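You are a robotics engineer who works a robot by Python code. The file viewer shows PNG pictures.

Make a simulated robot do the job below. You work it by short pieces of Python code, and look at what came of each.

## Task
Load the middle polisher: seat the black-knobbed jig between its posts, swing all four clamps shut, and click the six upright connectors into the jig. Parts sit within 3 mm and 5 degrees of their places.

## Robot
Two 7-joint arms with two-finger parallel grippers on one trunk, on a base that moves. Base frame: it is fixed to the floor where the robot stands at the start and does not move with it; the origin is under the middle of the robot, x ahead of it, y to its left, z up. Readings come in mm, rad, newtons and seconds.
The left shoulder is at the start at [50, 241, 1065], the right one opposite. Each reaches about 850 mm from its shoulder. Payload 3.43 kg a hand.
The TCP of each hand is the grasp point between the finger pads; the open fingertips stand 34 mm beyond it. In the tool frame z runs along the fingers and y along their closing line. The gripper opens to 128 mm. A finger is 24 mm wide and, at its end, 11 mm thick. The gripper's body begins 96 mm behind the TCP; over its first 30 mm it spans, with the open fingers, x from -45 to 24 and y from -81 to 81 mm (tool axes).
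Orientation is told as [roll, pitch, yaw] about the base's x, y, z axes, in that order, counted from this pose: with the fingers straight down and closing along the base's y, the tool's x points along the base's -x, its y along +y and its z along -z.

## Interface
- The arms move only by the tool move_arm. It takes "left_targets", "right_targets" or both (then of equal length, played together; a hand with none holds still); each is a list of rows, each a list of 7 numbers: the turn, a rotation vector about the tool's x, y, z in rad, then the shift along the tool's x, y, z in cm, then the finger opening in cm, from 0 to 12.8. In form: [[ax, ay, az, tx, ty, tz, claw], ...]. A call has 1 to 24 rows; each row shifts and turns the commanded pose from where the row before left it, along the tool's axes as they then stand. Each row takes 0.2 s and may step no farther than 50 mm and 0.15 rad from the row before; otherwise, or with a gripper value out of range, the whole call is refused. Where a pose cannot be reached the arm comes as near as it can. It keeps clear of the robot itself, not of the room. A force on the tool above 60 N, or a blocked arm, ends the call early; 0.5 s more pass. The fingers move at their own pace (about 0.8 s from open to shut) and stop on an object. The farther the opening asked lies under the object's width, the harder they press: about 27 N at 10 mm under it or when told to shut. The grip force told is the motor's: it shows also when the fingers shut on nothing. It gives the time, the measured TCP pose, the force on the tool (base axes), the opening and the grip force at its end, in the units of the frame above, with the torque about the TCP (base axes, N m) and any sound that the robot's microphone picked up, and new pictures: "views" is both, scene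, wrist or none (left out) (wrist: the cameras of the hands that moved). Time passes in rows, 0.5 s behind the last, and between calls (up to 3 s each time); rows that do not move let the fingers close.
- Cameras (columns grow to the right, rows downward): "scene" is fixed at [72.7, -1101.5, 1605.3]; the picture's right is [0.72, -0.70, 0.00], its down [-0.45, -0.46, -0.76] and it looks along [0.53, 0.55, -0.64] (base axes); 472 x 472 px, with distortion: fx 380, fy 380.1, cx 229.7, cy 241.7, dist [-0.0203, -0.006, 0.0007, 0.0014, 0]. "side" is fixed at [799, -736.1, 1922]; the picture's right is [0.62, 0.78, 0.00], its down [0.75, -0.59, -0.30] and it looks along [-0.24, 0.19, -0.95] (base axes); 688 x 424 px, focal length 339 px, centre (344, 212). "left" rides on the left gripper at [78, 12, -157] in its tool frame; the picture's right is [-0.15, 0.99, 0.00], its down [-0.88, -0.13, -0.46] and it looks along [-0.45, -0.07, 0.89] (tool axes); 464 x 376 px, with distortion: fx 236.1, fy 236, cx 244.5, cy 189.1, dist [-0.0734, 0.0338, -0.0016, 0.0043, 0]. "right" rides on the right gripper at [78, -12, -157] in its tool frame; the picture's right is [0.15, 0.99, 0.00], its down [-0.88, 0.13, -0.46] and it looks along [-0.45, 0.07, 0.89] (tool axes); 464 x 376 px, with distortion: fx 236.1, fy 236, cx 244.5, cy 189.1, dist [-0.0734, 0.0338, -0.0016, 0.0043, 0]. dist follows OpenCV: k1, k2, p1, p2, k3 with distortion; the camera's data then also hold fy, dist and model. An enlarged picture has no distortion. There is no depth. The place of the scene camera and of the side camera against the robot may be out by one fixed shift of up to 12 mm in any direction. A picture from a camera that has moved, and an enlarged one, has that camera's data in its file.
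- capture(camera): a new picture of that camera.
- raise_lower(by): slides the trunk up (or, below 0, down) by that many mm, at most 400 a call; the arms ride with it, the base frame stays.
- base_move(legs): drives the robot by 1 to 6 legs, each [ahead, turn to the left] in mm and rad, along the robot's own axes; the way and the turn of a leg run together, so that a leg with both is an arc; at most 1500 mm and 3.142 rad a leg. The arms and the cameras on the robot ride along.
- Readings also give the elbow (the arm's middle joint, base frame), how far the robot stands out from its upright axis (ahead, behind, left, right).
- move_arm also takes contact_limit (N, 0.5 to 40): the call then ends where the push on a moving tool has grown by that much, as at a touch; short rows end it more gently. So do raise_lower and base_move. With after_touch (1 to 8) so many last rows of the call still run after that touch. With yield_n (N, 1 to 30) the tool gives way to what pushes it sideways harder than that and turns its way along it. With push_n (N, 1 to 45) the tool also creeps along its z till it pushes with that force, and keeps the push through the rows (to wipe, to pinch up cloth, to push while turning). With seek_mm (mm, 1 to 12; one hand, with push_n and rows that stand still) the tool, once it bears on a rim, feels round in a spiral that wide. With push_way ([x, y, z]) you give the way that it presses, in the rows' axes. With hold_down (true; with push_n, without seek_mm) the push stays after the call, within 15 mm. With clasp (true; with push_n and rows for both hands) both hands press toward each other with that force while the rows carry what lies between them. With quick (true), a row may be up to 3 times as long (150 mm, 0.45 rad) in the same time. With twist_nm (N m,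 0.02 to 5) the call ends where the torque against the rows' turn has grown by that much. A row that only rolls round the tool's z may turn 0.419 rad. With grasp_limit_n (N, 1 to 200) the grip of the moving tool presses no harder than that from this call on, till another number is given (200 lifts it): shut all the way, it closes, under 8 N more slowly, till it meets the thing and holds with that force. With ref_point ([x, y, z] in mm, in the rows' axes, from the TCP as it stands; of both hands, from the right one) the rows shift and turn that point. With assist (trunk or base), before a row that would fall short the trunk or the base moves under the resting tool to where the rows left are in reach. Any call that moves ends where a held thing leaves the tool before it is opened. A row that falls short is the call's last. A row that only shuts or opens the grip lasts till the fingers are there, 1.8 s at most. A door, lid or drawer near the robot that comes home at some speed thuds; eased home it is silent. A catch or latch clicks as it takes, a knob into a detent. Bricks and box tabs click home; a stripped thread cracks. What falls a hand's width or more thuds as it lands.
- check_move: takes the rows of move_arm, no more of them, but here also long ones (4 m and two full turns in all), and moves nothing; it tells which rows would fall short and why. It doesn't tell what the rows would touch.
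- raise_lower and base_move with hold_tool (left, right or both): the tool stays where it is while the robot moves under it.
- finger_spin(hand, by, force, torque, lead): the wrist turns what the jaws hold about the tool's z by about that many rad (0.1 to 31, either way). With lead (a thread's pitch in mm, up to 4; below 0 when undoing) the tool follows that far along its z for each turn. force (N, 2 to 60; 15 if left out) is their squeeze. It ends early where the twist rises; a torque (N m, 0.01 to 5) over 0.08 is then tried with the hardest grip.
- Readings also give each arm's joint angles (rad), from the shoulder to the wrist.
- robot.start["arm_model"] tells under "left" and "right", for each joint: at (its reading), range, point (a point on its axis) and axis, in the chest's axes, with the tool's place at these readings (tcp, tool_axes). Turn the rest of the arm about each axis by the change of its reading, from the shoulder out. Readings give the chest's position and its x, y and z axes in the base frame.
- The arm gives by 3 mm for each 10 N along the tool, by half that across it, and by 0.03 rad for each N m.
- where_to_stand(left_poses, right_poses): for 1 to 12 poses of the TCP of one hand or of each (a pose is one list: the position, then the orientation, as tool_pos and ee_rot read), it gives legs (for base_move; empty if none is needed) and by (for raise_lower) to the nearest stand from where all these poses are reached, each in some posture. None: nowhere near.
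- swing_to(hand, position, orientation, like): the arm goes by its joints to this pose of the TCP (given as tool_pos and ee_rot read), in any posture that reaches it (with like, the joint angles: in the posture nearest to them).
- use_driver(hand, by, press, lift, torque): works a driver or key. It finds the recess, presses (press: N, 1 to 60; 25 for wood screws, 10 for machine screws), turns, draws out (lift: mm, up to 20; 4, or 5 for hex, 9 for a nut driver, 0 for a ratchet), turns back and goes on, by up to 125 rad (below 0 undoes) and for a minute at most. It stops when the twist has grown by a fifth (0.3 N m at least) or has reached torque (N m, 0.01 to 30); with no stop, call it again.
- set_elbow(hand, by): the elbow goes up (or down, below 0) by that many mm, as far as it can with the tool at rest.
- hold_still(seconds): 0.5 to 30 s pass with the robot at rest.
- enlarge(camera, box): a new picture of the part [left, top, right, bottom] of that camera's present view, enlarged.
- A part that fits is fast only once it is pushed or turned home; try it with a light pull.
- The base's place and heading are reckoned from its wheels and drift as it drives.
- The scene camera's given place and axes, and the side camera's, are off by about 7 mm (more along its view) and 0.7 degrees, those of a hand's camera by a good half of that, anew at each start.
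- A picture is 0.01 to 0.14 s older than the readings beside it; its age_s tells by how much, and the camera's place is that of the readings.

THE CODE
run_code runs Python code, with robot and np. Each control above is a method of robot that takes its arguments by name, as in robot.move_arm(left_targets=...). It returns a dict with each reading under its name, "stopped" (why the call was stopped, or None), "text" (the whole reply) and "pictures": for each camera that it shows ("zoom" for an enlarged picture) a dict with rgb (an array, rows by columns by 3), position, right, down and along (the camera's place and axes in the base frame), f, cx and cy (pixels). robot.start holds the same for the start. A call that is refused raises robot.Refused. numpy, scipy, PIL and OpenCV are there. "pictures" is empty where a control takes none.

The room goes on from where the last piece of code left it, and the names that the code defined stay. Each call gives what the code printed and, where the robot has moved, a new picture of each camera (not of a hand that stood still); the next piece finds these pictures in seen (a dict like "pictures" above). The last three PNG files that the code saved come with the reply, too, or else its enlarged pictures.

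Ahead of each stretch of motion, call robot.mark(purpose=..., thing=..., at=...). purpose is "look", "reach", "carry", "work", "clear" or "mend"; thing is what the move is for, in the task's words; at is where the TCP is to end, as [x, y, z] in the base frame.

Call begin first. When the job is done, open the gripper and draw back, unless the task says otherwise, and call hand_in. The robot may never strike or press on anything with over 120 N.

Request:
begin()

```text
The code runs in /workdir/runs/start0.
time_s: 0.0
left_tool_pos: [369.9, -37.5, 1143.5]
left_ee_rot: [0.001, 0.0, -0.001]
left_contact_force: [-0.6, -0.5, 1.0]
left_moment: [0.0, 0.01, 0.01]
left_gripper_width: 127.9
left_finger_force: 0.0
left_joint angles: [2.169, 0.002, -1.292, 1.182, -1.07, 2.011, -1.761]
left_elbow: [301.4, 221.5, 1246.0]
right_tool_pos: [294.2, -413.4, 1163.6]
right_ee_rot: [0.003, 0.002, -0.001]
right_contact_force: [-0.8, -0.2, 0.4]
right_moment: [-0.02, -0.02, -0.01]
right_gripper_width: 128.0
right_finger_force: 0.1
right_joint angles: [0.154, 2.224, 0.412, 1.62, -0.813, 2.011, -2.826]
right_elbow: [36.9, -483.5, 1257.8]
trunk travel left (down, up): [-236.0, 165.0]
robot x, y, heading: [-1.8, 0.4, 0.006]
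stands out: [416.0, 280.0, 296.0, 552.0]
chest position: [0.2, -0.2, 1064.6]
chest axes: [[1.0, 0.0, 0.0], [0.0, 1.0, 0.0], [0.0, 0.0, 1.0]]
at 0 s; pictures: scene, right, left, side
```

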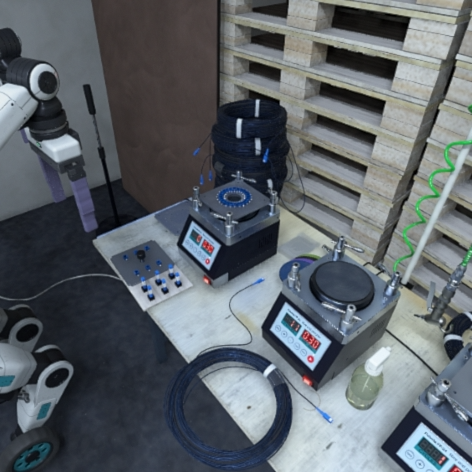

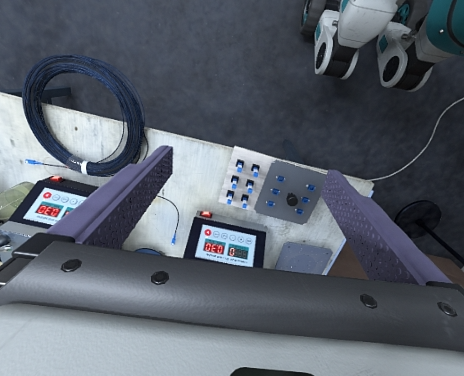

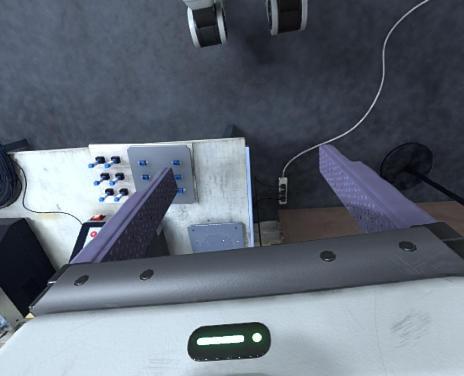

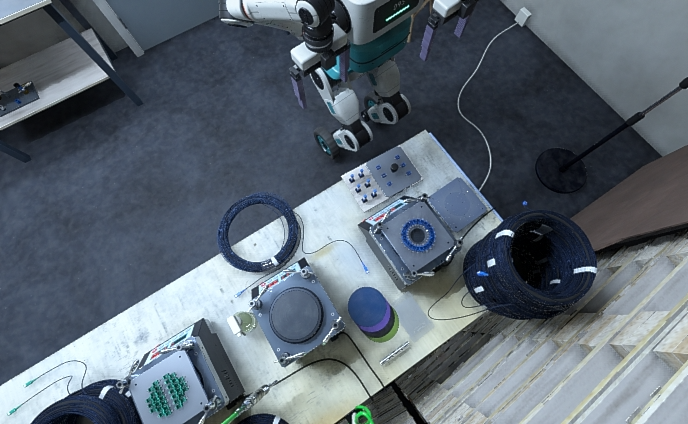

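```python
from PIL import Image
import json
print(robot.start.keys())
print(robot.start['text'])
print(robot.start['arm_model'])
for k,v in robot.start['pictures'].items():
    print(k,{a:b for a,b in v.items() if a!='rgb'})
def zoom(cam,box,name):
    r=robot.enlarge(camera=cam,box=box)
    p=r['pictures']['zoom']
    Image.fromarray(p['rgb']).save(name+'.png')
    print(name,p['rgb'].shape,{a:b for a,b in p.items() if a!='rgb'})
    return p
z1=zoom('scene',[100,225,200,325],'z1')
z2=zoom('scene',[260,225,410,375],'z2')
z3=zoom('side',[240,255,360,375],'z3')
```

```text
dict_keys(['stopped', 'text', 'time_s', 'left_tool_pos', 'left_ee_rot', 'left_contact_force', 'left_moment', 'left_gripper_width', 'left_finger_force', 'left_joint angles', 'left_elbow', 'right_tool_pos', 'right_ee_rot', 'right_contact_force', 'right_moment', 'right_gripper_width', 'right_finger_force', 'right_joint angles', 'right_elbow', 'trunk travel left (down, up)', 'robot x, y, heading', 'stands out', 'chest position', 'chest axes', 'pictures', 'arm_model'])
time_s: 0.0
left_tool_pos: [369.9, -37.5, 1143.5]
left_ee_rot: [0.001, 0.0, -0.001]
left_contact_force: [-0.6, -0.5, 1.0]
left_moment: [0.0, 0.01, 0.01]
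left_gripper_width: 127.9
left_finger_force: 0.0
left_joint angles: [2.169, 0.002, -1.292, 1.182, -1.07, 2.011, -1.761]
left_elbow: [301.4, 221.5, 1246.0]
right_tool_pos: [294.2, -413.4, 1163.6]
right_ee_rot: [0.003, 0.002, -0.001]
right_contact_force: [-0.8, -0.2, 0.4]
right_moment: [-0.02, -0.02, -0.01]
right_gripper_width: 128.0
right_finger_force: 0.1
right_joint angles: [0.154, 2.224, 0.412, 1.62, -0.813, 2.011, -2.826]
right_elbow: [36.9, -483.5, 1257.8]
trunk travel left (down, up): [-236.0, 165.0]
robot x, y, heading: [-1.8, 0.4, 0.006]
stands out: [416.0, 280.0, 296.0, 552.0]
chest position: [0.2, -0.2, 1064.6]
chest axes: [[1.0, 0.0, 0.0], [0.0, 1.0, 0.0], [0.0, 0.0, 1.0]]
{'left': {'at': [2.16892, 0.00105, -1.29119, 1.18124, -1.07058, 2.00992, -1.76069], 'range': [[-1.15192, 2.96706], [-0.40143, 2.56563], [-2.56563, 2.56563], [0.03491, 2.51327], [-2.86234, 2.86234], [-2.00713, 2.00713], [-3.00197, 3.00197]], 'point': [[50.0, 176.7, 0.0], [50.0, 241.1, 0.0], [126.9, 241.2, 52.4], [303.1, 222.2, 179.1], [336.0, 144.2, 228.6], [370.8, -37.1, 315.4], [370.8, -37.1, 260.4]], 'axis': [[0.0, -1.0, 0.0], [-0.563, 0.0, 0.8264], [-0.8264, -0.001, -0.563], [0.5414, -0.276, -0.7942], [-0.1709, 0.8888, -0.4253], [0.982, 0.1888, -0.0001], [0.0, 0.0002, 1.0]], 'slides': [False, False, False, False, False, False, False], 'tcp': [370.8, -37.1, 79.4], 'tool_axes': [[-1.0, -0.0001, 0.0], [-0.0001, 1.0, -0.0002], [0.0, -0.0002, -1.0]]}, 'right': {'at': [0.15341, 2.22407, 0.4126, 1.61897, -0.81315, 2.00992, -2.82499], 'range': [[-1.15192, 2.96706], [-0.40143, 2.56563], [-2.56563, 2.56563], [0.03491, 2.51327], [-2.86234, 2.86234], [-2.00713, 2.00713], [-3.00197, 3.00197]], 'point': [[50.0, -176.8, 0.0], [50.0, -241.2, 0.0], [41.4, -315.0, 55.9], [38.3, -482.4, 195.3], [119.9, -471.0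, 248.6], [295.3, -413.6, 335.3], [295.3, -413.6, 280.3]], 'axis': [[0.0, -1.0, 0.0], [-0.9882, 0.0, -0.1529], [-0.0929, -0.7941, 0.6006], [-0.5075, 0.5568, 0.6576], [0.8601, 0.2816, 0.4253], [-0.3113, 0.9503, 0.0002], [0.0, 0.0003, -1.0]], 'slides': [False, False, False, False, False, False, False], 'tcp': [295.3, -413.5, 99.3], 'tool_axes': [[-1.0, 0.0, 0.0], [0.0, 1.0, 0.0003], [0.0, 0.0003, -1.0]]}}
scene {'position': array([   72.7, -1101.5,  1605.3]), 'right': array([ 0.7182, -0.6958,  0.    ]), 'down': array([-0.4487, -0.4631, -0.7643]), 'along': array([ 0.5319,  0.549 , -0.6448]), 'f': 380.0, 'cx': 229.7, 'cy': 241.7, 'fy': 380.1, 'dist': array([-0.0203, -0.006 ,  0.0007,  0.0014,  0.    ]), 'model': 'radial', 'age_s': 0.094}
right {'position': array([ 217.6, -425.4, 1320.2]), 'right': array([-1.451e-01,  9.894e-01, -3.000e-04]), 'down': array([0.8804, 0.1292, 0.4563]), 'along': array([ 0.4514,  0.0661, -0.8899]), 'f': 236.1, 'cx': 244.5, 'cy': 189.1, 'fy': 236.0, 'dist': array([-0.0734,  0.0338, -0.0016,  0.0043,  0.    ]), 'model': 'radial', 'age_s': 0.045}
left {'position': array([ 293.7,  -26.6, 1301.1]), 'right': array([1.461e-01, 9.892e-01, 3.000e-04]), 'down': array([ 0.8799, -0.1301,  0.4571]), 'along': array([ 0.4522, -0.0665, -0.8894]), 'f': 236.1, 'cx': 244.5, 'cy': 189.1, 'fy': 236.0, 'dist': array([-0.0734,  0.0338, -0.0016,  0.0043,  0.    ]), 'model': 'radial', 'age_s': 0.028}
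side {'position': array([ 799. , -736.1, 1922. ]), 'right': array([0.6226, 0.7826, 0.    ]), 'down': array([ 0.7457, -0.5932, -0.3032]), 'along': array([-0.2373,  0.1888, -0.9529]), 'f': 338.8, 'cx': 344.0, 'cy': 212.0, 'age_s': 0.083}
z1 (472, 472, 3) {'position': array([   72.7, -1101.5,  1605.3]), 'right': array([ 0.7182, -0.6958,  0.    ]), 'down': array([-0.4487, -0.4631, -0.7643]), 'along': array([ 0.5319,  0.549 , -0.6448]), 'f': 1782.3, 'cx': 611.3, 'cy': 79.2, 'age_s': 0.094}
z2 (472, 472, 3) {'position': array([   72.7, -1101.5,  1605.3]), 'right': array([ 0.7182, -0.6958,  0.    ]), 'down': array([-0.4487, -0.4631, -0.7643]), 'along': array([ 0.5319,  0.549 , -0.6448]), 'f': 1188.5, 'cx': -94.9, 'cy': 52.5, 'age_s': 0.094}
z3 (424, 688, 3) {'position': array([ 799. , -736.1, 1922. ]), 'right': array([0.6226, 0.7826, 0.    ]), 'down': array([ 0.7457, -0.5932, -0.3032]), 'along': array([-0.2373,  0.1888, -0.9529]), 'f': 1197.1, 'cx': 499.5, 'cy': -151.9, 'age_s': 0.083}
at 0 s; pictures: z1.png, z2.png, z3.png
```

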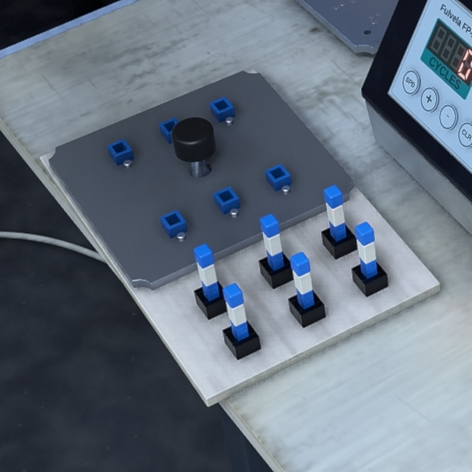

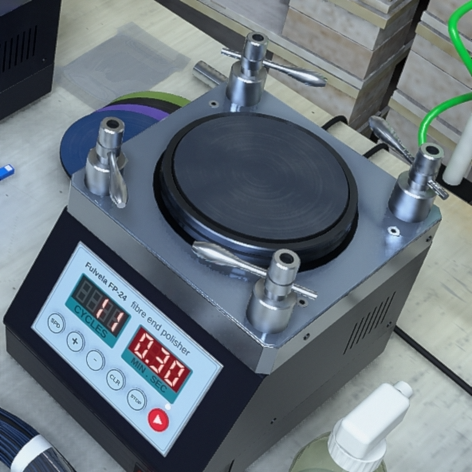

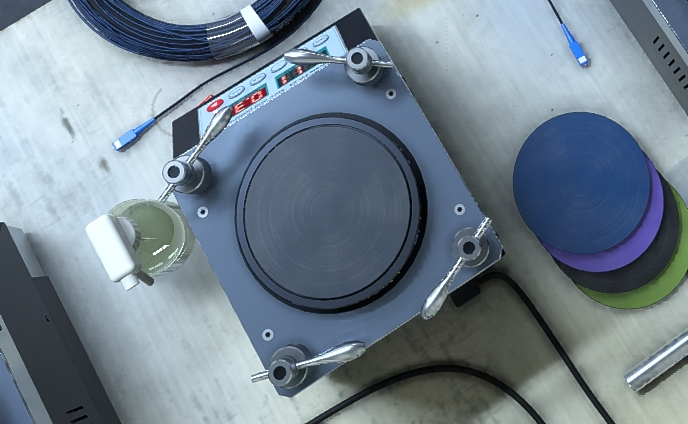

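```python
z4=zoom('side',[360,185,470,295],'z4')
z5=zoom('scene',[175,165,290,280],'z5')
z6=zoom('side',[335,135,430,230],'z6')
```

```text
z4 (424, 688, 3) {'position': array([ 799. , -736.1, 1922. ]), 'right': array([0.6226, 0.7826, 0.    ]), 'down': array([ 0.7457, -0.5932, -0.3032]), 'along': array([-0.2373,  0.1888, -0.9529]), 'f': 1306.0, 'cx': 70.3, 'cy': 104.1, 'age_s': 0.083}
z5 (472, 472, 3) {'position': array([   72.7, -1101.5,  1605.3]), 'right': array([ 0.7182, -0.6958,  0.    ]), 'down': array([-0.4487, -0.4631, -0.7643]), 'along': array([ 0.5319,  0.549 , -0.6448]), 'f': 1556.4, 'cx': 224.6, 'cy': 314.8, 'age_s': 0.094}
z6 (424, 688, 3) {'position': array([ 799. , -736.1, 1922. ]), 'right': array([0.6226, 0.7826, 0.    ]), 'down': array([ 0.7457, -0.5932, -0.3032]), 'along': array([-0.2373,  0.1888, -0.9529]), 'f': 1512.2, 'cx': 172.2, 'cy': 343.7, 'age_s': 0.083}
at 0 s; pictures: z4.png, z5.png, z6.png
```

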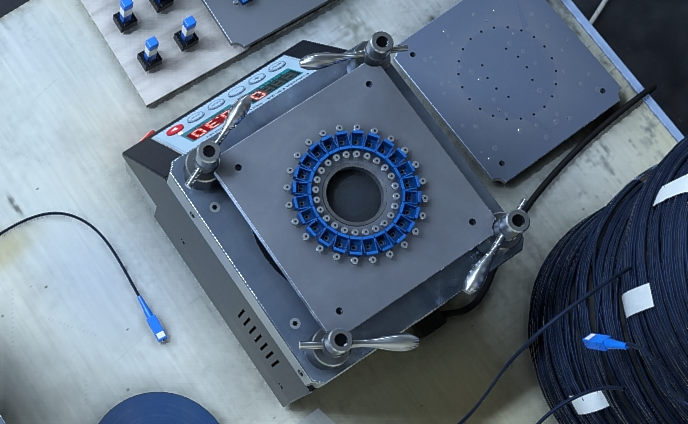

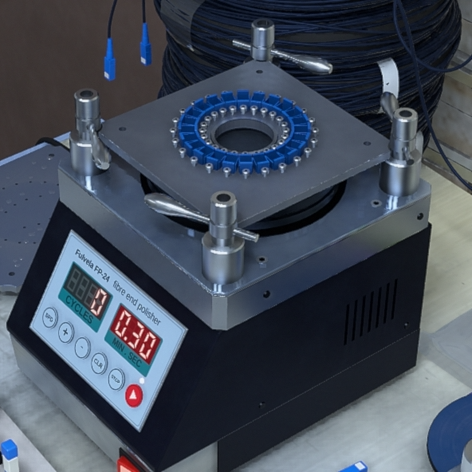

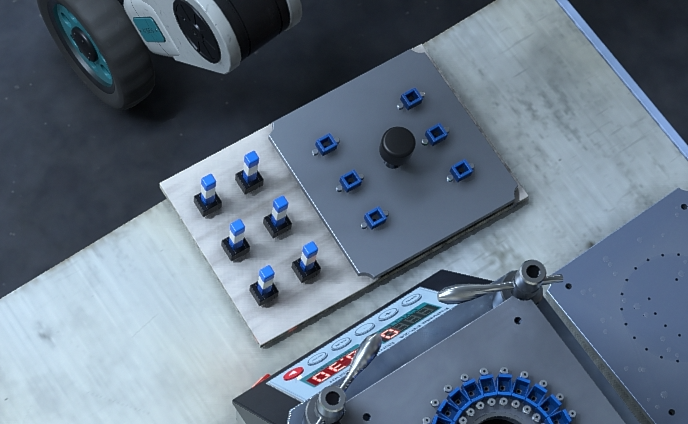

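```python
z7=zoom('side',[110,324,230,424],'z7')
z8=zoom('right',[215,135,335,235],'z8')
z9=zoom('left',[80,125,200,225],'z9')
```

```text
z7 (424, 688, 3) {'position': array([ 799. , -736.1, 1922. ]), 'right': array([0.6226, 0.7826, 0.    ]), 'down': array([ 0.7457, -0.5932, -0.3032]), 'along': array([-0.2373,  0.1888, -0.9529]), 'f': 1436.6, 'cx': 1081.8, 'cy': -474.9, 'age_s': 0.083}
z8 (380, 464, 3) {'position': array([ 217.6, -425.4, 1320.2]), 'right': array([-1.451e-01,  9.894e-01, -3.000e-04]), 'down': array([0.8804, 0.1292, 0.4563]), 'along': array([ 0.4514,  0.0661, -0.8899]), 'f': 888.8, 'cx': 116.1, 'cy': 205.2, 'age_s': 0.045}
z9 (380, 464, 3) {'position': array([ 293.7,  -26.6, 1301.1]), 'right': array([1.461e-01, 9.892e-01, 3.000e-04]), 'down': array([ 0.8799, -0.1301,  0.4571]), 'along': array([ 0.4522, -0.0665, -0.8894]), 'f': 863.4, 'cx': 627.4, 'cy': 242.9, 'age_s': 0.028}
at 0 s; pictures: z7.png, z8.png, z9.png
```

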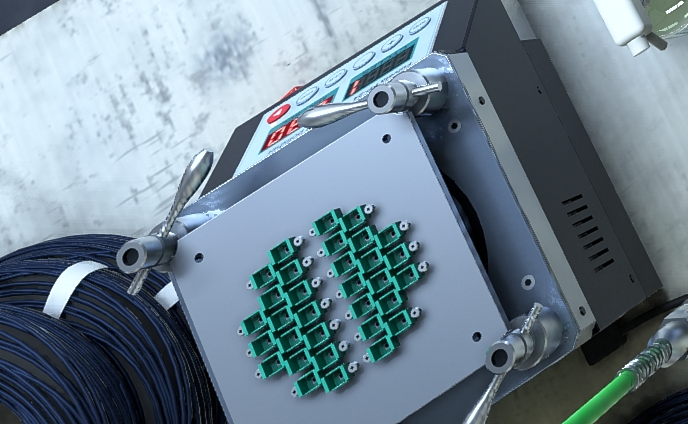

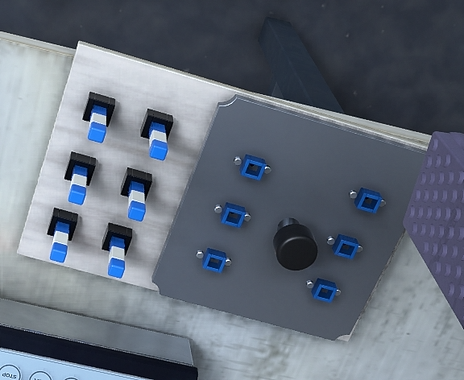

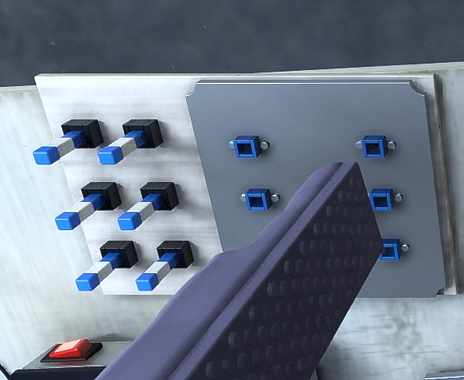

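```python
import cv2
from scipy.spatial.transform import Rotation as Rot
from scipy.optimize import least_squares
np.set_printoptions(precision=2,suppress=True,linewidth=160)
def ray(p,uv):
    u,v=uv
    if 'dist' in p and p['dist'] is not None:
        K=np.array([[p['f'],0,p['cx']],[0,p.get('fy',p['f']),p['cy']],[0,0,1]])
        x,y=cv2.undistortPoints(np.array([[[u,v]]],float),K,np.array(p['dist']))[0,0]
    else:
        x,y=(u-p['cx'])/p['f'],(v-p['cy'])/p['f']
    d=np.array(p['along'])+x*np.array(p['right'])+y*np.array(p['down'])
    return np.array(p['position'],float),d/np.linalg.norm(d)
def proj(p,X):
    X=np.atleast_2d(np.array(X,float))-np.array(p['position'])
    R=np.array([p['right'],p['down'],p['along']])
    c=X@R.T
    K=np.array([[p['f'],0,p['cx']],[0,p.get('fy',p['f']),p['cy']],[0,0,1]])
    d=np.array(p['dist']) if 'dist' in p else np.zeros(5)
    return cv2.projectPoints(c,np.zeros(3),np.zeros(3),K,d)[0][:,0,:]
def tri(obs):
    A=np.zeros((3,3));b=np.zeros(3);rs=[]
    for p,uv in obs:
        o,d=ray(p,uv);M=np.eye(3)-np.outer(d,d);A+=M;b+=M@o;rs.append((o,M))
    X=np.linalg.solve(A,b)
    return X,np.array([np.linalg.norm(M@(X-o)) for o,M in rs])
def onz(p,uv,z):
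    o,d=ray(p,uv);return o+d*(z-o[2])/d[2]
def up(p,name,s=2,box=None):
    im=Image.fromarray(p['rgb'])
    if box: im=im.crop(box)
    im.resize((int(im.width*s),int(im.height*s)),Image.BICUBIC).save(name+'.png')
print('knob top',tri([(z1,(193,131)),(z6,(397,142)),(z8,(295,251))]))
# sockets
S={'s_nearL':[(z1,(120,148)),(z6,(412,97)),(z8,(368,201)),(z9,(374,147))],
's_midL':[(z6,(436,133)),(z8,(345,247)),(z9,(382,199))],
's_farL':[(z1,(221,104)),(z6,(461,170)),(z8,(324,291))],
's_nearR':[(z1,(174,219)),(z6,(326,143)),(z8,(252,168)),(z9,(245,147))],
's_midR':[(z1,(227,195)),(z6,(350,180)),(z8,(232,216)),(z9,(257,199))],
's_farR':[(z1,(278,173)),(z6,(375,217)),(z8,(213,262))]}
for k,o in S.items(): print(k,*tri(o))
C={'c_nearR':[(z1,(233,289)),(z6,(208,180)),(z8,(97,133)),(z9,(43,157))],
'c_nearL':[(z1,(203,250)),(z6,(251,157)),(z8,(158,152)),(z9,(108,156))],
'c_midR':[(z1,(301,259)),(z6,(236,225)),(z8,(77,197)),(z9,(64,222))],
'c_midL':[(z1,(269,220)),(z6,(280,202)),(z8,(136,213)),(z9,(127,222))],
'c_farR':[(z1,(364,228)),(z6,(266,271)),(z8,(59,255)),(z9,(85,284))],
'c_farL':[(z1,(333,191)),(z6,(310,247)),(z8,(116,270)),(z9,(145,283))]}
for k,o in C.items(): print(k,*tri(o),tri(o[2:])[0],tri(o[:2])[0])
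P={'nearL':[(z2,(112,124)),(z3,(358,58))],'nearR':[(z2,(287,258)),(z3,(174,172))],'farR':[(z2,(432,150)),(z3,(280,373))],'farL':[(z2,(257,38)),(z3,(470,248))]}
for k,o in P.items(): print(k,*tri(o))
```

```text
knob top (array([ 496.96, -262.02,  801.11]), array([3.33, 2.6 , 0.87]))
s_nearL [ 465.61 -215.36  776.77] [4.43 3.5  0.92 2.55]
s_midL [ 504.64 -221.72  774.92] [1.38 1.95 1.4 ]
s_farL [ 541.36 -225.05  774.51] [4.09 3.64 0.51]
s_nearR [ 453.46 -298.74  775.58] [3.89 2.75 0.83 2.47]
s_midR [ 491.18 -304.33  775.18] [3.52 2.92 0.45 1.47]
s_farR [ 529.15 -308.97  773.27] [3.38 2.44 1.11]
c_nearR [ 430.37 -406.29  808.23] [3.62 1.7  1.15 3.34] [ 431.49 -406.73  808.29] [ 429.29 -404.54  805.05]
c_nearL [ 436.19 -366.62  808.89] [4.05 1.99 0.27 2.53] [ 437.34 -367.04  809.17] [ 435.04 -364.5   805.27]
c_midR [ 475.02 -413.43  808.15] [2.93 1.14 0.29 2.23] [ 475.88 -413.32  809.05] [ 473.99 -412.2   805.23]
c_midL [ 480.83 -373.48  808.92] [3.6  1.98 0.34 1.99] [ 481.75 -373.93  809.09] [ 480.08 -371.55  805.66]
c_farR [ 519.7  -419.6   808.41] [2.97 1.28 0.07 2.2 ] [ 520.69 -419.76  808.79] [ 518.88 -418.3   805.49]
c_farL [ 525.39 -380.02  808.99] [2.74 1.55 0.38 1.4 ] [ 526.03 -380.48  809.14] [ 525.04 -378.3   806.17]
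nearL [ 632.82 -744.34  990.52] [1.25 1.25]
nearR [ 615.24 -904.68  988.7 ] [2.39 2.39]
farR [ 778.96 -923.01  989.75] [2.64 2.64]
farL [ 796.66 -763.01  991.2 ] [1.79 1.79]
at 0 s; pictures: none, as the robot has not moved
```

```python
def zq(cam,box):
    return robot.enlarge(camera=cam,box=[float(b) for b in box])['pictures']['zoom']
def around(cam,X,half,pic=None):
    p=pic or robot.start['pictures'][cam]
    u,v=proj(p,X)[0]
    return zq(cam,[u-half,v-half,u+half,v+half])
def montage(ims,name,cols=2,size=None):
    ims=[Image.fromarray(i['rgb']) if isinstance(i,dict) else i for i in ims]
    if size: ims=[i.resize(size,Image.BICUBIC) for i in ims]
    w=max(i.width for i in ims);h=max(i.height for i in ims)
    rows=(len(ims)+cols-1)//cols
    M=Image.new('RGB',(w*cols,h*rows))
    for n,i in enumerate(ims): M.paste(i,((n%cols)*w,(n//cols)*h))
    M.save(name+'.png')
post0={k:tri(o)[0] for k,o in P.items()}
zs={k:around('scene',X-[0,0,22],22) for k,X in post0.items()}
zd={k:around('side',X-[0,0,15],24) for k,X in post0.items()}
montage(list(zs.values()),'m1');montage(list(zd.values()),'m2')
```

```text
at 0 s; pictures: m1.png, m2.png
```

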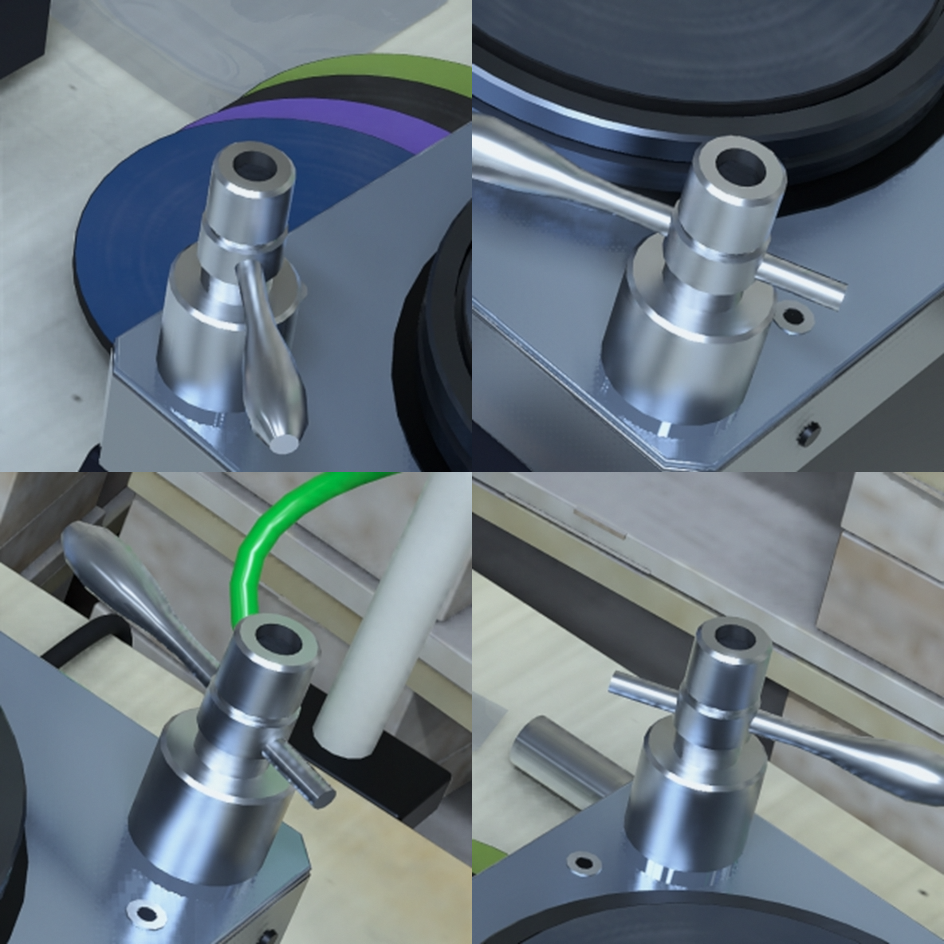

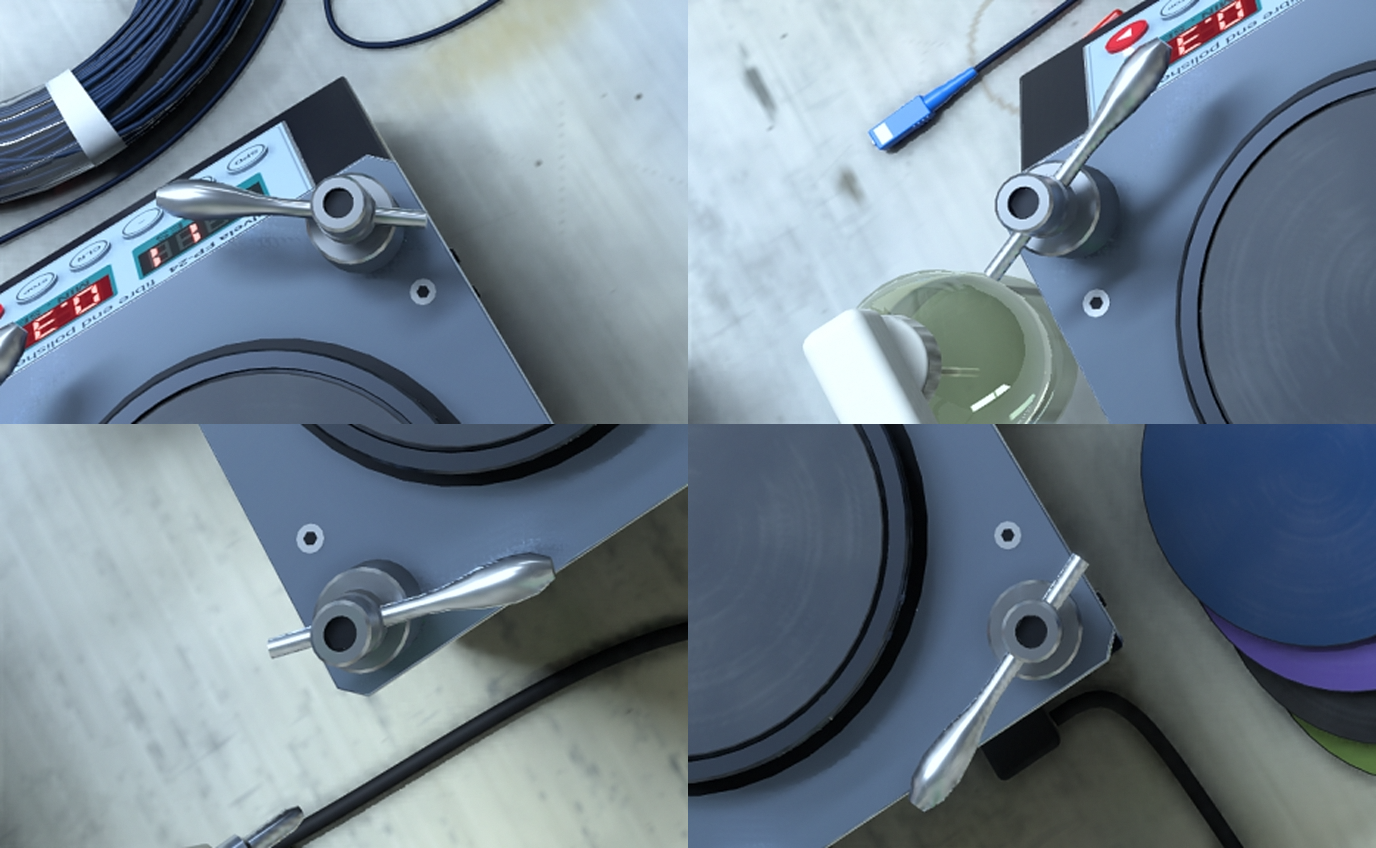

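```python
from PIL import ImageDraw
def ortho(p,z,xr,yr,res,name=None,grid=100):
    # picture: up = +x, left = +y
    xs=np.arange(xr[1],xr[0],-res);ys=np.arange(yr[1],yr[0],-res)
    X,Y=np.meshgrid(xs,ys,indexing='ij')
    pts=np.stack([X.ravel(),Y.ravel(),np.full(X.size,z)],1)
    c=(pts-p['position'])@np.array([p['right'],p['down'],p['along']]).T
    x=c[:,0]/c[:,2];y=c[:,1]/c[:,2]
    if 'dist' in p:
        k1,k2,p1,p2,k3=p['dist'];r2=x*x+y*y;k=1+k1*r2+k2*r2*r2
        bad=r2>2.2
        x,y=x*k+2*p1*x*y+p2*(r2+2*x*x),y*k+p1*(r2+2*y*y)+2*p2*x*y
        x[bad]=99
    u=(x*p['f']+p['cx']).reshape(X.shape).astype(np.float32);v=(y*p.get('fy',p['f'])+p['cy']).reshape(X.shape).astype(np.float32)
    im=Image.fromarray(cv2.remap(p['rgb'],u,v,cv2.INTER_CUBIC))
    if grid:
        d=ImageDraw.Draw(im)
        for gx in np.arange(np.ceil(xr[0]/grid)*grid,xr[1],grid):
            r=(xr[1]-gx)/res;d.line([(0,r),(im.width,r)],fill=(255,255,0),width=1);d.text((2,r),str(int(gx)),fill=(255,0,0))
        for gy in np.arange(np.ceil(yr[0]/grid)*grid,yr[1],grid):
            r=(yr[1]-gy)/res;d.line([(r,0),(r,im.height)],fill=(255,255,0),width=1);d.text((r+2,2),str(int(gy)),fill=(255,0,0))
    if name: im.save(name+'.png')
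    return im
st=robot.start['pictures']
print('board corner',tri([(z1,(209,401)),(z6,(160,184)),(z8,(78,41)),(z9,(34,75))]))
print('table corner',tri([(st['scene'],(93,241)),(st['side'],(426,130)),(st['right'],(373,181)),(st['left'],(245,138))]))
ortho(st['side'],750,(-300,1200),(-1600,300),2,'o1')
ortho(st['side'],0,(-700,800),(-1600,500),2,'o2')
up(st['side'],'o3',2)
```

```text
board corner (array([ 390.37, -425.85,  755.45]), array([4.02, 1.84, 1.73, 4.43]))
table corner (array([437.42, -42.72, 751.11]), array([4.27, 6.07, 5.06, 4.43]))
at 0 s; pictures: o1.png, o2.png, o3.png
```

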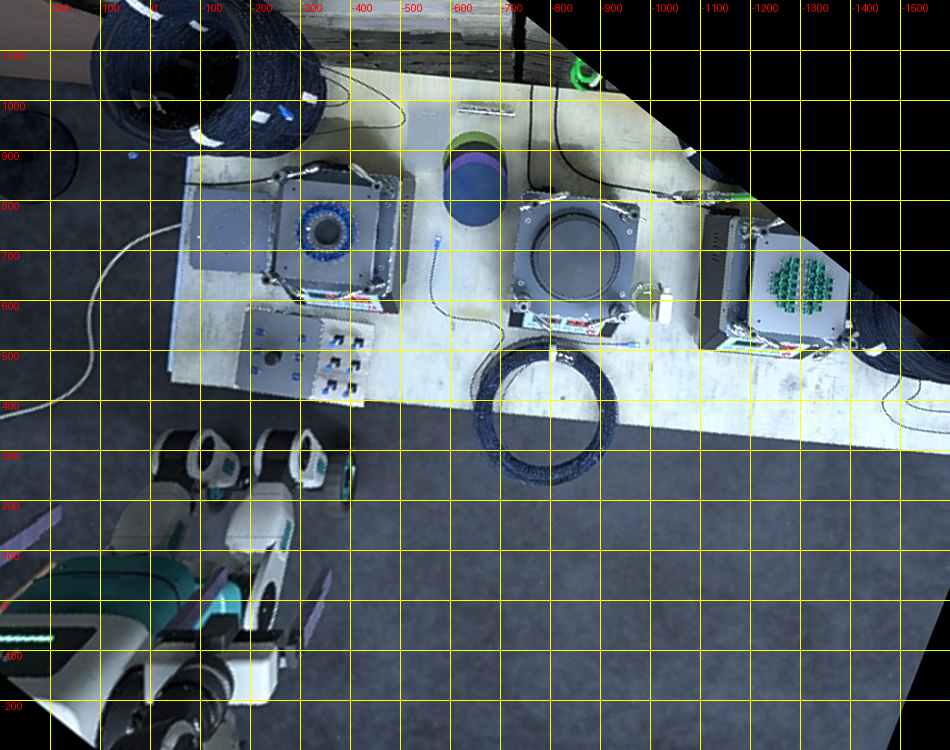

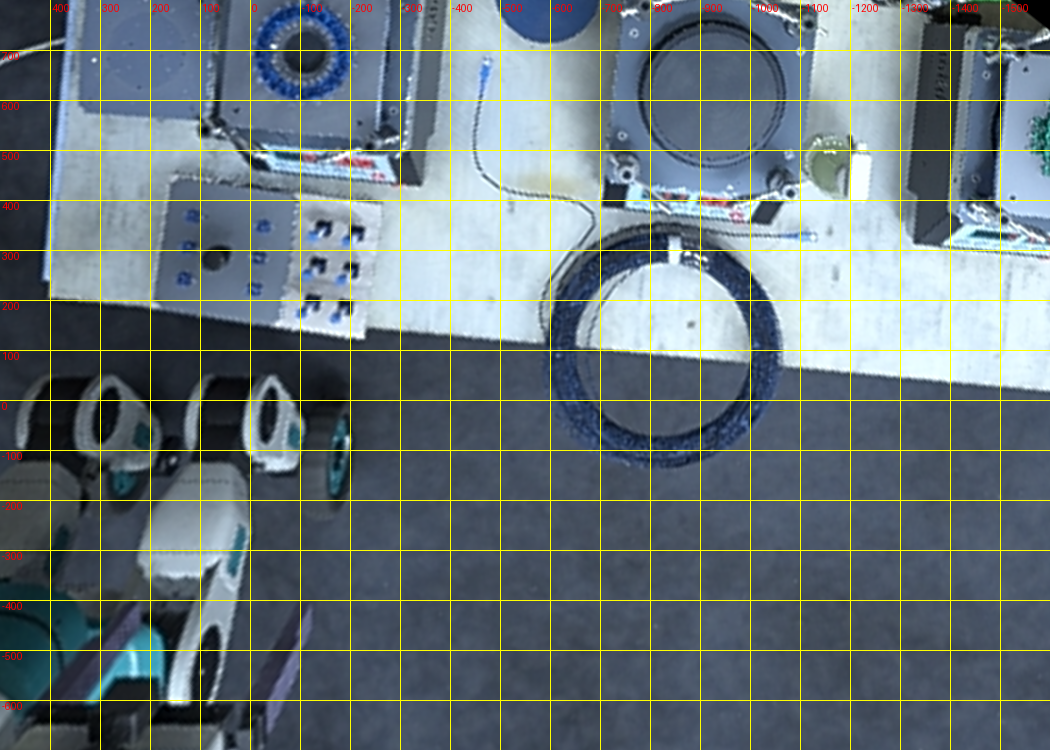

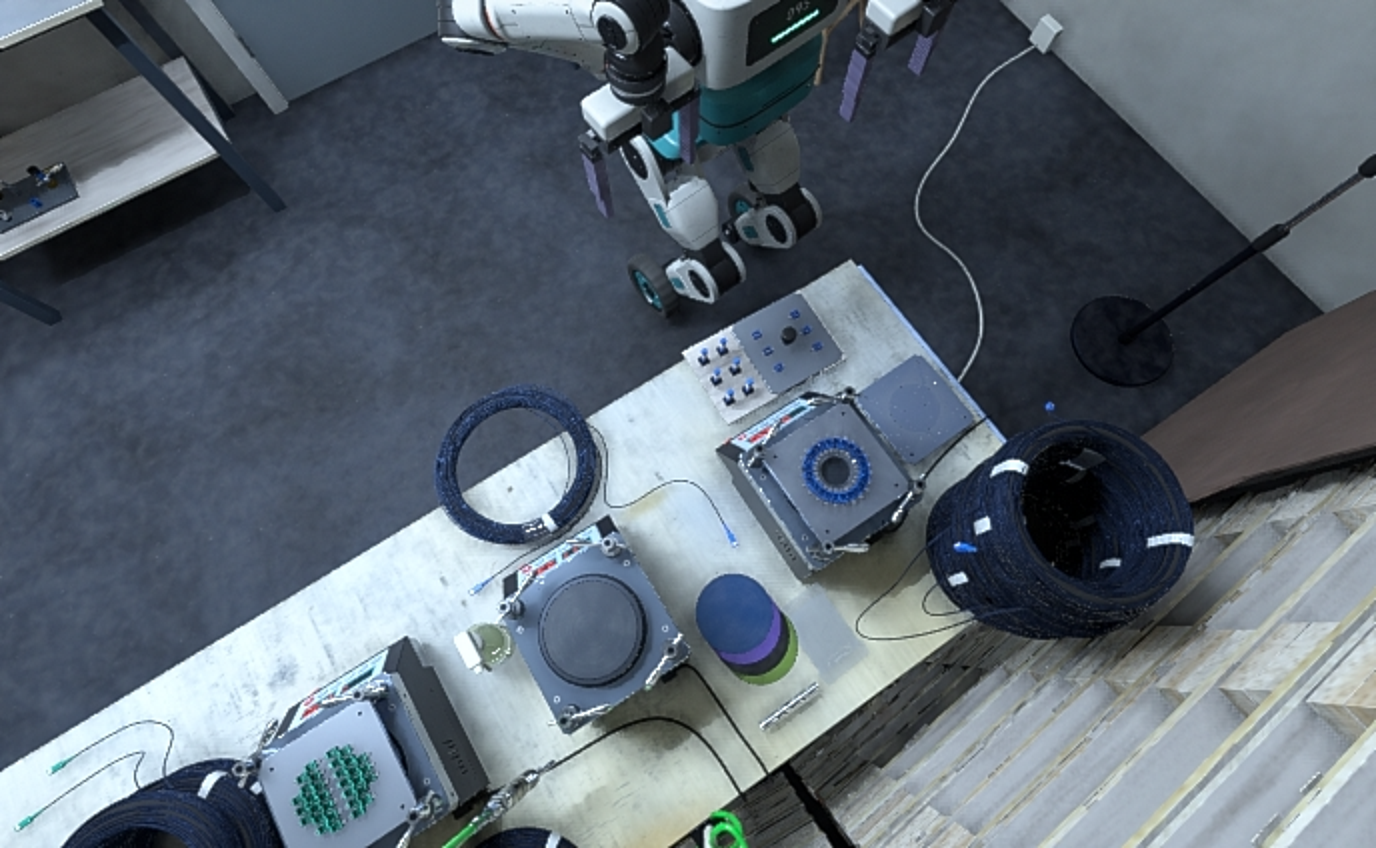

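```python
AM=robot.start['arm_model']
def fk(hand,q,full=False):
    m=AM[hand];R=np.eye(3);t=np.zeros(3);pts=[];axs=[]
    for i in range(7):
        a=np.array(m['axis'][i]);a=a/np.linalg.norm(a);p=np.array(m['point'][i])
        pts.append(R@p+t);axs.append(R@a)
        Ri=Rot.from_rotvec(a*(q[i]-m['at'][i])).as_matrix()
        t=R@(p-Ri@p)+t;R=R@Ri
    T=R@np.array(m['tcp'])+t;Rt=R@np.array(m['tool_axes']).T
    return (T,Rt,pts,axs) if full else (T,Rt)
R0=np.diag([-1.,1,-1])
def rpy2R(rpy): return Rot.from_euler('xyz',rpy).as_matrix()@R0
def R2rpy(R): return Rot.from_matrix(R@R0).as_euler('xyz')
def ik(hand,T,R,q0,it=60):
    lo,hi=np.array(AM[hand]['range']).T
    q0=np.clip(q0,lo+1e-3,hi-1e-3)
    def f(q):
        t,r=fk(hand,q)
        return np.r_[t-T,300*Rot.from_matrix(r@R.T).as_rotvec(),0.3*(q-q0)]
    def J(q):
        t,r,pts,axs=fk(hand,q,True)
        return np.r_[np.array([np.cross(a,t-p) for a,p in zip(axs,pts)]).T,300*np.array(axs).T,0.3*np.eye(7)]
    s=least_squares(f,q0,J,bounds=(lo,hi),max_nfev=it)
    return s.x,np.linalg.norm(s.fun[:6])
for h in AM:
    p=np.array(AM[h]['point']);print(h,np.linalg.norm(p[3]-p[1]),np.linalg.norm(p[5]-p[3]))
    for e in (0.035,0.3,0.6,1.0,2.5):
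        q=np.array(AM[h]['at']);q[3]=e;_,_,pts,_=fk(h,q,True);print(e,np.linalg.norm(pts[5]-pts[1]))
a=zq('scene',[0,230,240,470]);b=zq('right',[280,0,464,150]);c=zq('side',[270,0,470,170])
def gam(p,g=0.55): return Image.fromarray((255*(p['rgb']/255.)**g).astype(np.uint8))
gam(a).resize((944,944)).save('a.png');gam(b).save('b.png');gam(c,0.8).save('c.png')
```

```text
left 310.63423829320556 300.6617202106048
0.035 610.5929072559763
0.3 609.113956224991
0.6 594.5656256123941
1.0 554.5032446684121
2.5 230.480997804305
right 310.5743389270917 300.63672430360197
0.035 610.504752426744
0.3 609.0352265695398
0.6 594.4991976934807
1.0 554.4554432016661
2.5 230.51222113370233
at 0 s; pictures: a.png, b.png, c.png
```

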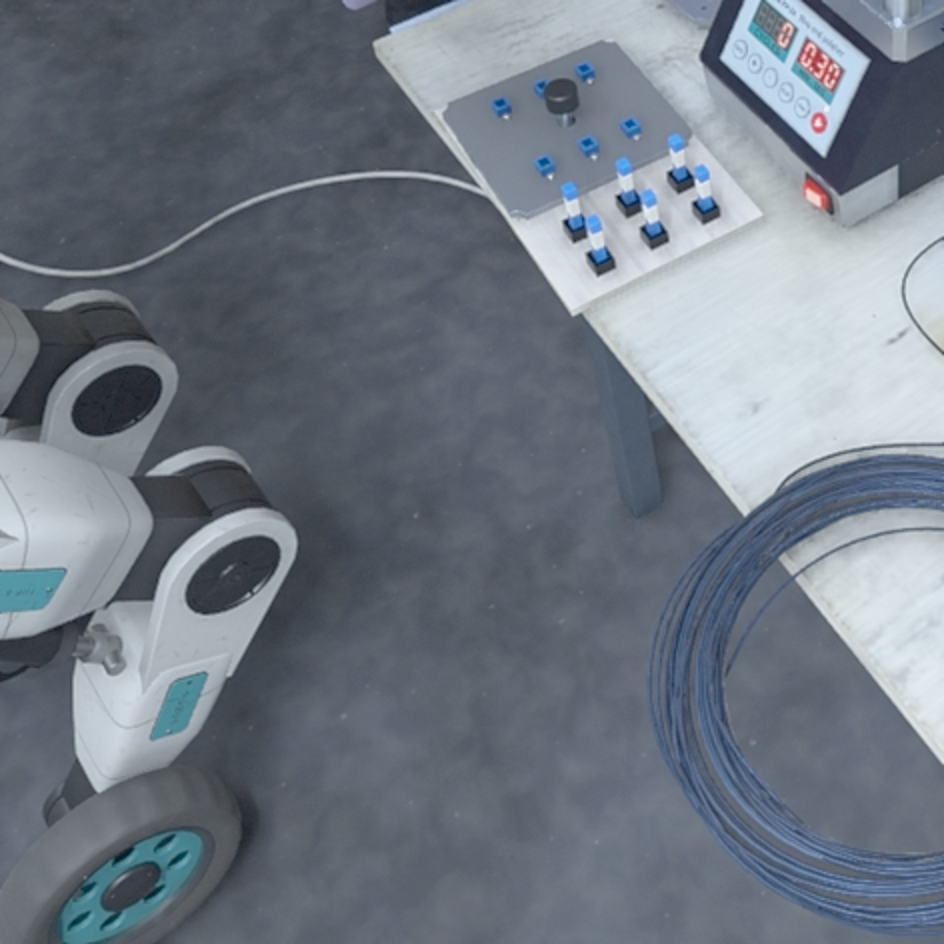

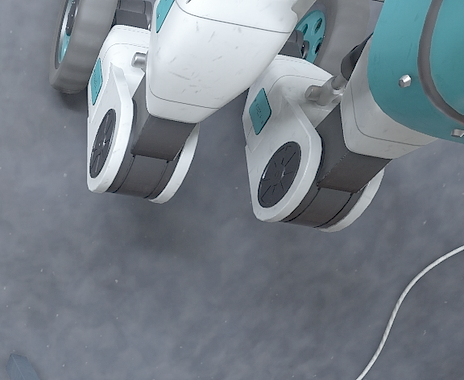

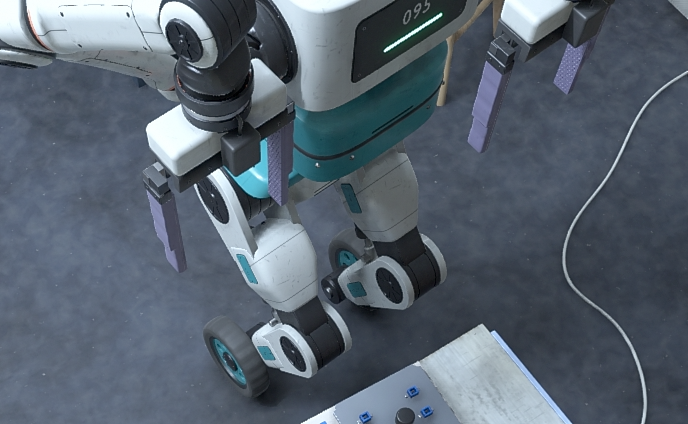

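```python
print('bolt1',tri([(b,(405,80)),(c,(317,164))]))
print('bolt2',tri([(b,(458,134)),(c,(352,156))]))
print('knee',tri([(a,(117,286.5)),(b,(103,143)),(c,(292,354))]))
print('wheel',tri([(a,(65,441)),(c,(228,363))]))
print('leg foot',onz(a,(320,258),0))
for uv in [(325,340),(340,290),(380,250),(440,228),(345,410),(390,445)]: print('coil',onz(a,uv,765))
# levers (montage px -> single px)
L={'nearL':dict(top=((256,166),(337,202)),tip=((284,444),(158,200))),
'nearR':dict(top=((739-472,166),(1022-688,202)),tail=((843-472,296),(993-688,276))),
'farR':dict(top=((278,641-472),(339,634-424)),tip=((68,532-472),(553,568-424)),tail=((325,799-472),(270,649-424))),
'farL':dict(top=((736-472,637-472),(1031-688,631-424)),tail=((612-472,682-472),(1081-688,559-424)))}
for k,d in L.items():
    for n,(s_,d_) in d.items(): print(k,n,*tri([(zs[k],s_),(zd[k],d_)]))
```

```text
bolt1 (array([ 112.65, -115.  ,  862.  ]), array([1.99, 1.99]))
bolt2 (array([136.99, -66.34, 866.36]), array([2.03, 2.03]))
knee (array([ 131.07, -167.59,  373.66]), array([4.6 , 2.09, 6.13]))
wheel (array([ -66.06, -203.77,  103.38]), array([9.37, 9.37]))
leg foot [ 538.9 -152.7    0. ]
coil [ 256.23 -697.24  765.  ]
coil [ 307.91 -658.56  765.  ]
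coil [ 379.85 -649.69  765.  ]
coil [ 458.91 -679.81  765.  ]
coil [ 224.77 -776.15  765.  ]
coil [ 237.23 -837.39  765.  ]
nearL top [ 632.42 -745.18  991.47] [1.46 1.46]
nearL tip [ 591.87 -788.9   967.12] [0.83 0.83]
nearR top [ 614.63 -904.6   989.13] [2.1 2.1]
nearR tail [ 622.53 -928.68  963.99] [2.48 2.48]
farR top [ 778.74 -923.34  989.43] [2.62 2.62]
farR tip [ 802.74 -867.1   967.7 ] [1.95 1.95]
farR tail [ 768.88 -946.47  965.11] [2.69 2.69]
farL top [ 796.23 -763.65  992.51] [2.03 2.03]
farL tail [ 789.05 -739.17  967.88] [1.58 1.58]
at 0 s; pictures: none, as the robot has not moved
```

```python
print('wall',onz(st['side'],(660,155),0),onz(st['side'],(520,20),0),'lamp',onz(st['side'],(561,170),0),'shelf',onz(st['side'],(140,104),0),onz(st['side'],(28,160),0))
poses=[[430,-406,825,0,0,-0.145],[525,-380,825,0,0,-0.145],[436,-366,825,0,0,-0.145],[706,-834,1060,0,0,-0.11],[742,-880,1050,0,0,-0.11],[750,-796,1020,0,0,-0.11]]
print(robot.where_to_stand(right_poses=poses)['text'])
f1=zq('right',[135,125,195,185]);f2=zq('right',[305,150,365,210])
montage([f1,f2],'m1')
s=robot.start
Rt=rpy2R(s['right_ee_rot']);Tt=np.array(s['right_tool_pos'])
for sy,f in((-1,f1),(1,f2)):
    print(proj(f,[Tt+Rt@np.array([x,sy*y,34]) for x in(-12,0,12) for y in(64,75)]))
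```

```text
wall [1263.46 1434.48    0.  ] [ -28.94 1556.09    0.  ] lamp [943.95 867.31   0.  ] shelf [-1108.73  -945.59     0.  ] [-1178.32 -1690.54     0.  ]
legs: [[0.0, -1.293], [546.0, 0.0], [0.0, 1.817]]
by: 100.0
[[279.32 292.59]
 [200.38 281.92]
 [279.78 212.73]
 [198.7  201.49]
 [280.26 128.42]
 [196.92 116.57]]
[[ 91.56 253.25]
 [164.75 263.14]
 [115.11 178.95]
 [190.12 189.35]
 [139.91 100.68]
 [216.84 111.63]]
at 0 s; pictures: scene, side, m1.png
```

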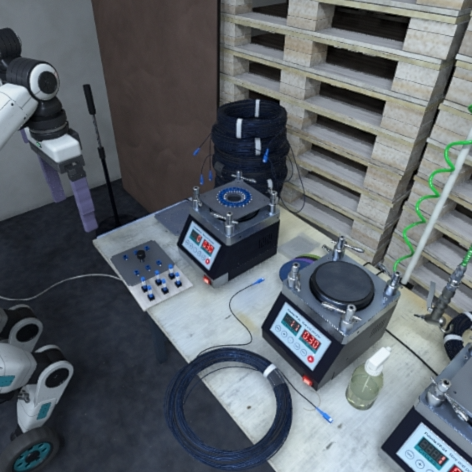

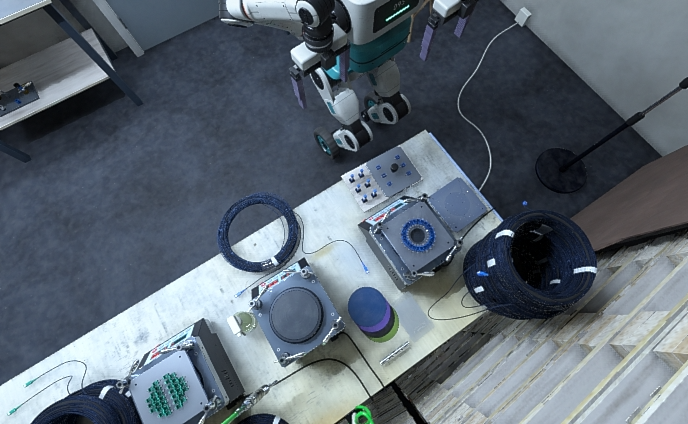

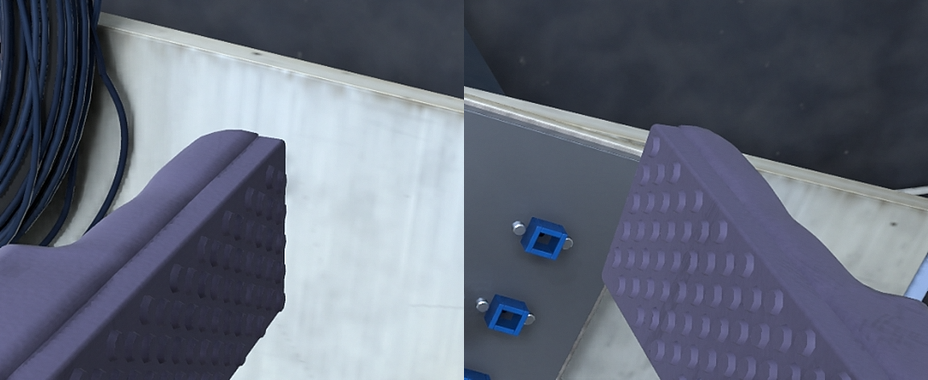

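```python
def ony(p,uv,y):
    o,d=ray(p,uv);return o+d*(y-o[1])/d[1]
for n,uv,y in [('hipdisc',(212,203),-180),('thighlabel',(246,268),-170),('tealhip',(255,190),-140),('tealhip2',(268,180),-100),('thightop',(275,228),-120),('trunkbottom',(330,182),-100)]:
    print(n,ony(c,uv,y))
print('label',tri([(a,(12,296)),(c,(246,268))]))
poses2=poses+[[497,-262,822,0,0,-0.145],[497,-262,900,0,0,-0.145],[810,-870,1000,0,0,-0.11],[830,-800,1000,0,0,-0.11]]
print(robot.where_to_stand(right_poses=poses2)['text'])
def ikw(hand,T,rpy,base,zc,q0):
    Rb=Rot.from_euler('z',base[2]).as_matrix()
    return ik(hand,Rb.T@(np.array(T)-[base[0],base[1],zc]),Rb.T@rpy2R(rpy),q0)
for base,zc in [((150,-495,0.38),1165),((150,-495,0.38),1125),((150,-495,0.38),1065)]:
    q=np.array(AM['right']['at'])
    print(base,zc)
    for p in [poses2[i] for i in (7,6,3,8,9,0,4,1,5)]:
        q,e=ikw('right',p[:3],p[3:],base,zc,q);print(p,q,round(e,2))
```

```text
hipdisc [ -99.97 -180.    613.45]
thighlabel [ -17.31 -170.    496.  ]
tealhip [ -18.13 -140.    696.07]
tealhip2 [ -32.57 -100.    678.1 ]
thightop [  12.15 -120.    607.64]
trunkbottom [ 127.59 -100.    822.53]
label (array([  -4.03, -178.68,  522.88]), array([2.39, 2.39]))
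legs: [[0.0, -1.293], [546.0, 0.0], [0.0, 1.817]]
by: 100.0
(150, -495, 0.38) 1165
[497, -262, 900, 0, 0, -0.145] [-1.15  2.57  1.14  2.11 -1.38  0.92 -1.19] 172.45
[497, -262, 822, 0, 0, -0.145] [-1.15  2.57  0.97  2.14 -1.48  0.77 -1.17] 198.7
[706, -834, 1060, 0, 0, -0.11] [-0.4   1.8   0.61  1.57 -1.36  1.76 -2.52] 0.0
[810, -870, 1000, 0, 0, -0.11] [-0.91  2.07  0.68  0.99 -1.16  1.5  -2.88] 0.01
[830, -800, 1000, 0, 0, -0.11] [-1.    2.21  0.72  0.97 -1.09  1.46 -2.77] 0.0
[430, -406, 825, 0, 0, -0.145] [-1.15  2.57  0.9   2.35 -1.63  0.84 -0.94] 105.92
[742, -880, 1050, 0, 0, -0.11] [-0.61  1.82  0.75  1.33 -1.4   1.74 -2.72] 0.01
[525, -380, 825, 0, 0, -0.145] [-1.15  2.57  0.88  2.13 -1.51  0.83 -1.2 ] 105.86
[750, -796, 1020, 0, 0, -0.11] [-0.79  1.93  0.83  1.45 -1.32  1.6  -2.51] 0.0
(150, -495, 0.38) 1125
[497, -262, 900, 0, 0, -0.145] [-1.15  2.57  1.23  2.09 -1.34  1.01 -1.19] 163.12
[497, -262, 822, 0, 0, -0.145] [-1.15  2.57  1.05  2.12 -1.43  0.85 -1.18] 183.94
[706, -834, 1060, 0, 0, -0.11] [-0.54  1.82  0.87  1.5  -1.37  1.9  -2.52] 0.0
[810, -870, 1000, 0, 0, -0.11] [-0.94  2.06  0.88  0.94 -1.27  1.64 -2.88] 0.0
[830, -800, 1000, 0, 0, -0.11] [-1.02  2.2   0.92  0.92 -1.21  1.61 -2.77] 0.0
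[430, -406, 825, 0, 0, -0.145] [-1.15  2.57  1.02  2.35 -1.54  0.95 -0.94] 89.38
[742, -880, 1050, 0, 0, -0.11] [-0.72  1.84  1.    1.26 -1.45  1.88 -2.73] 0.0
[525, -380, 825, 0, 0, -0.145] [-1.15  2.57  0.98  2.11 -1.44  0.94 -1.21] 89.36
[750, -796, 1020, 0, 0, -0.11] [-0.76  1.95  0.9   1.4  -1.31  1.71 -2.52] 0.0
(150, -495, 0.38) 1065
[497, -262, 900, 0, 0, -0.145] [-1.15  2.57  1.36  2.04 -1.27  1.14 -1.2 ] 154.59
[497, -262, 822, 0, 0, -0.145] [-1.15  2.57  1.19  2.1  -1.36  0.97 -1.19] 166.96
[706, -834, 1060, 0, 0, -0.11] [-0.52  1.92  0.94  1.37 -1.33  2.01 -2.56] 0.0
[810, -870, 1000, 0, 0, -0.11] [-0.89  2.14  0.94  0.81 -1.29  1.78 -2.93] 0.0
[830, -800, 1000, 0, 0, -0.11] [-0.97  2.27  0.97  0.78 -1.22  1.75 -2.82] 0.0
[430, -406, 825, 0, 0, -0.145] [-1.15  2.57  1.21  2.33 -1.4   1.11 -0.95] 70.64
[742, -880, 1050, 0, 0, -0.11] [-0.66  1.95  1.03  1.12 -1.43  1.99 -2.78] 0.0
[525, -380, 825, 0, 0, -0.145] [-1.15  2.57  1.15  2.08 -1.35  1.11 -1.22] 70.75
[750, -796, 1020, 0, 0, -0.11] [-0.83  2.    1.14  1.29 -1.36  1.89 -2.53] 0.0
at 0 s; pictures: scene, side
```

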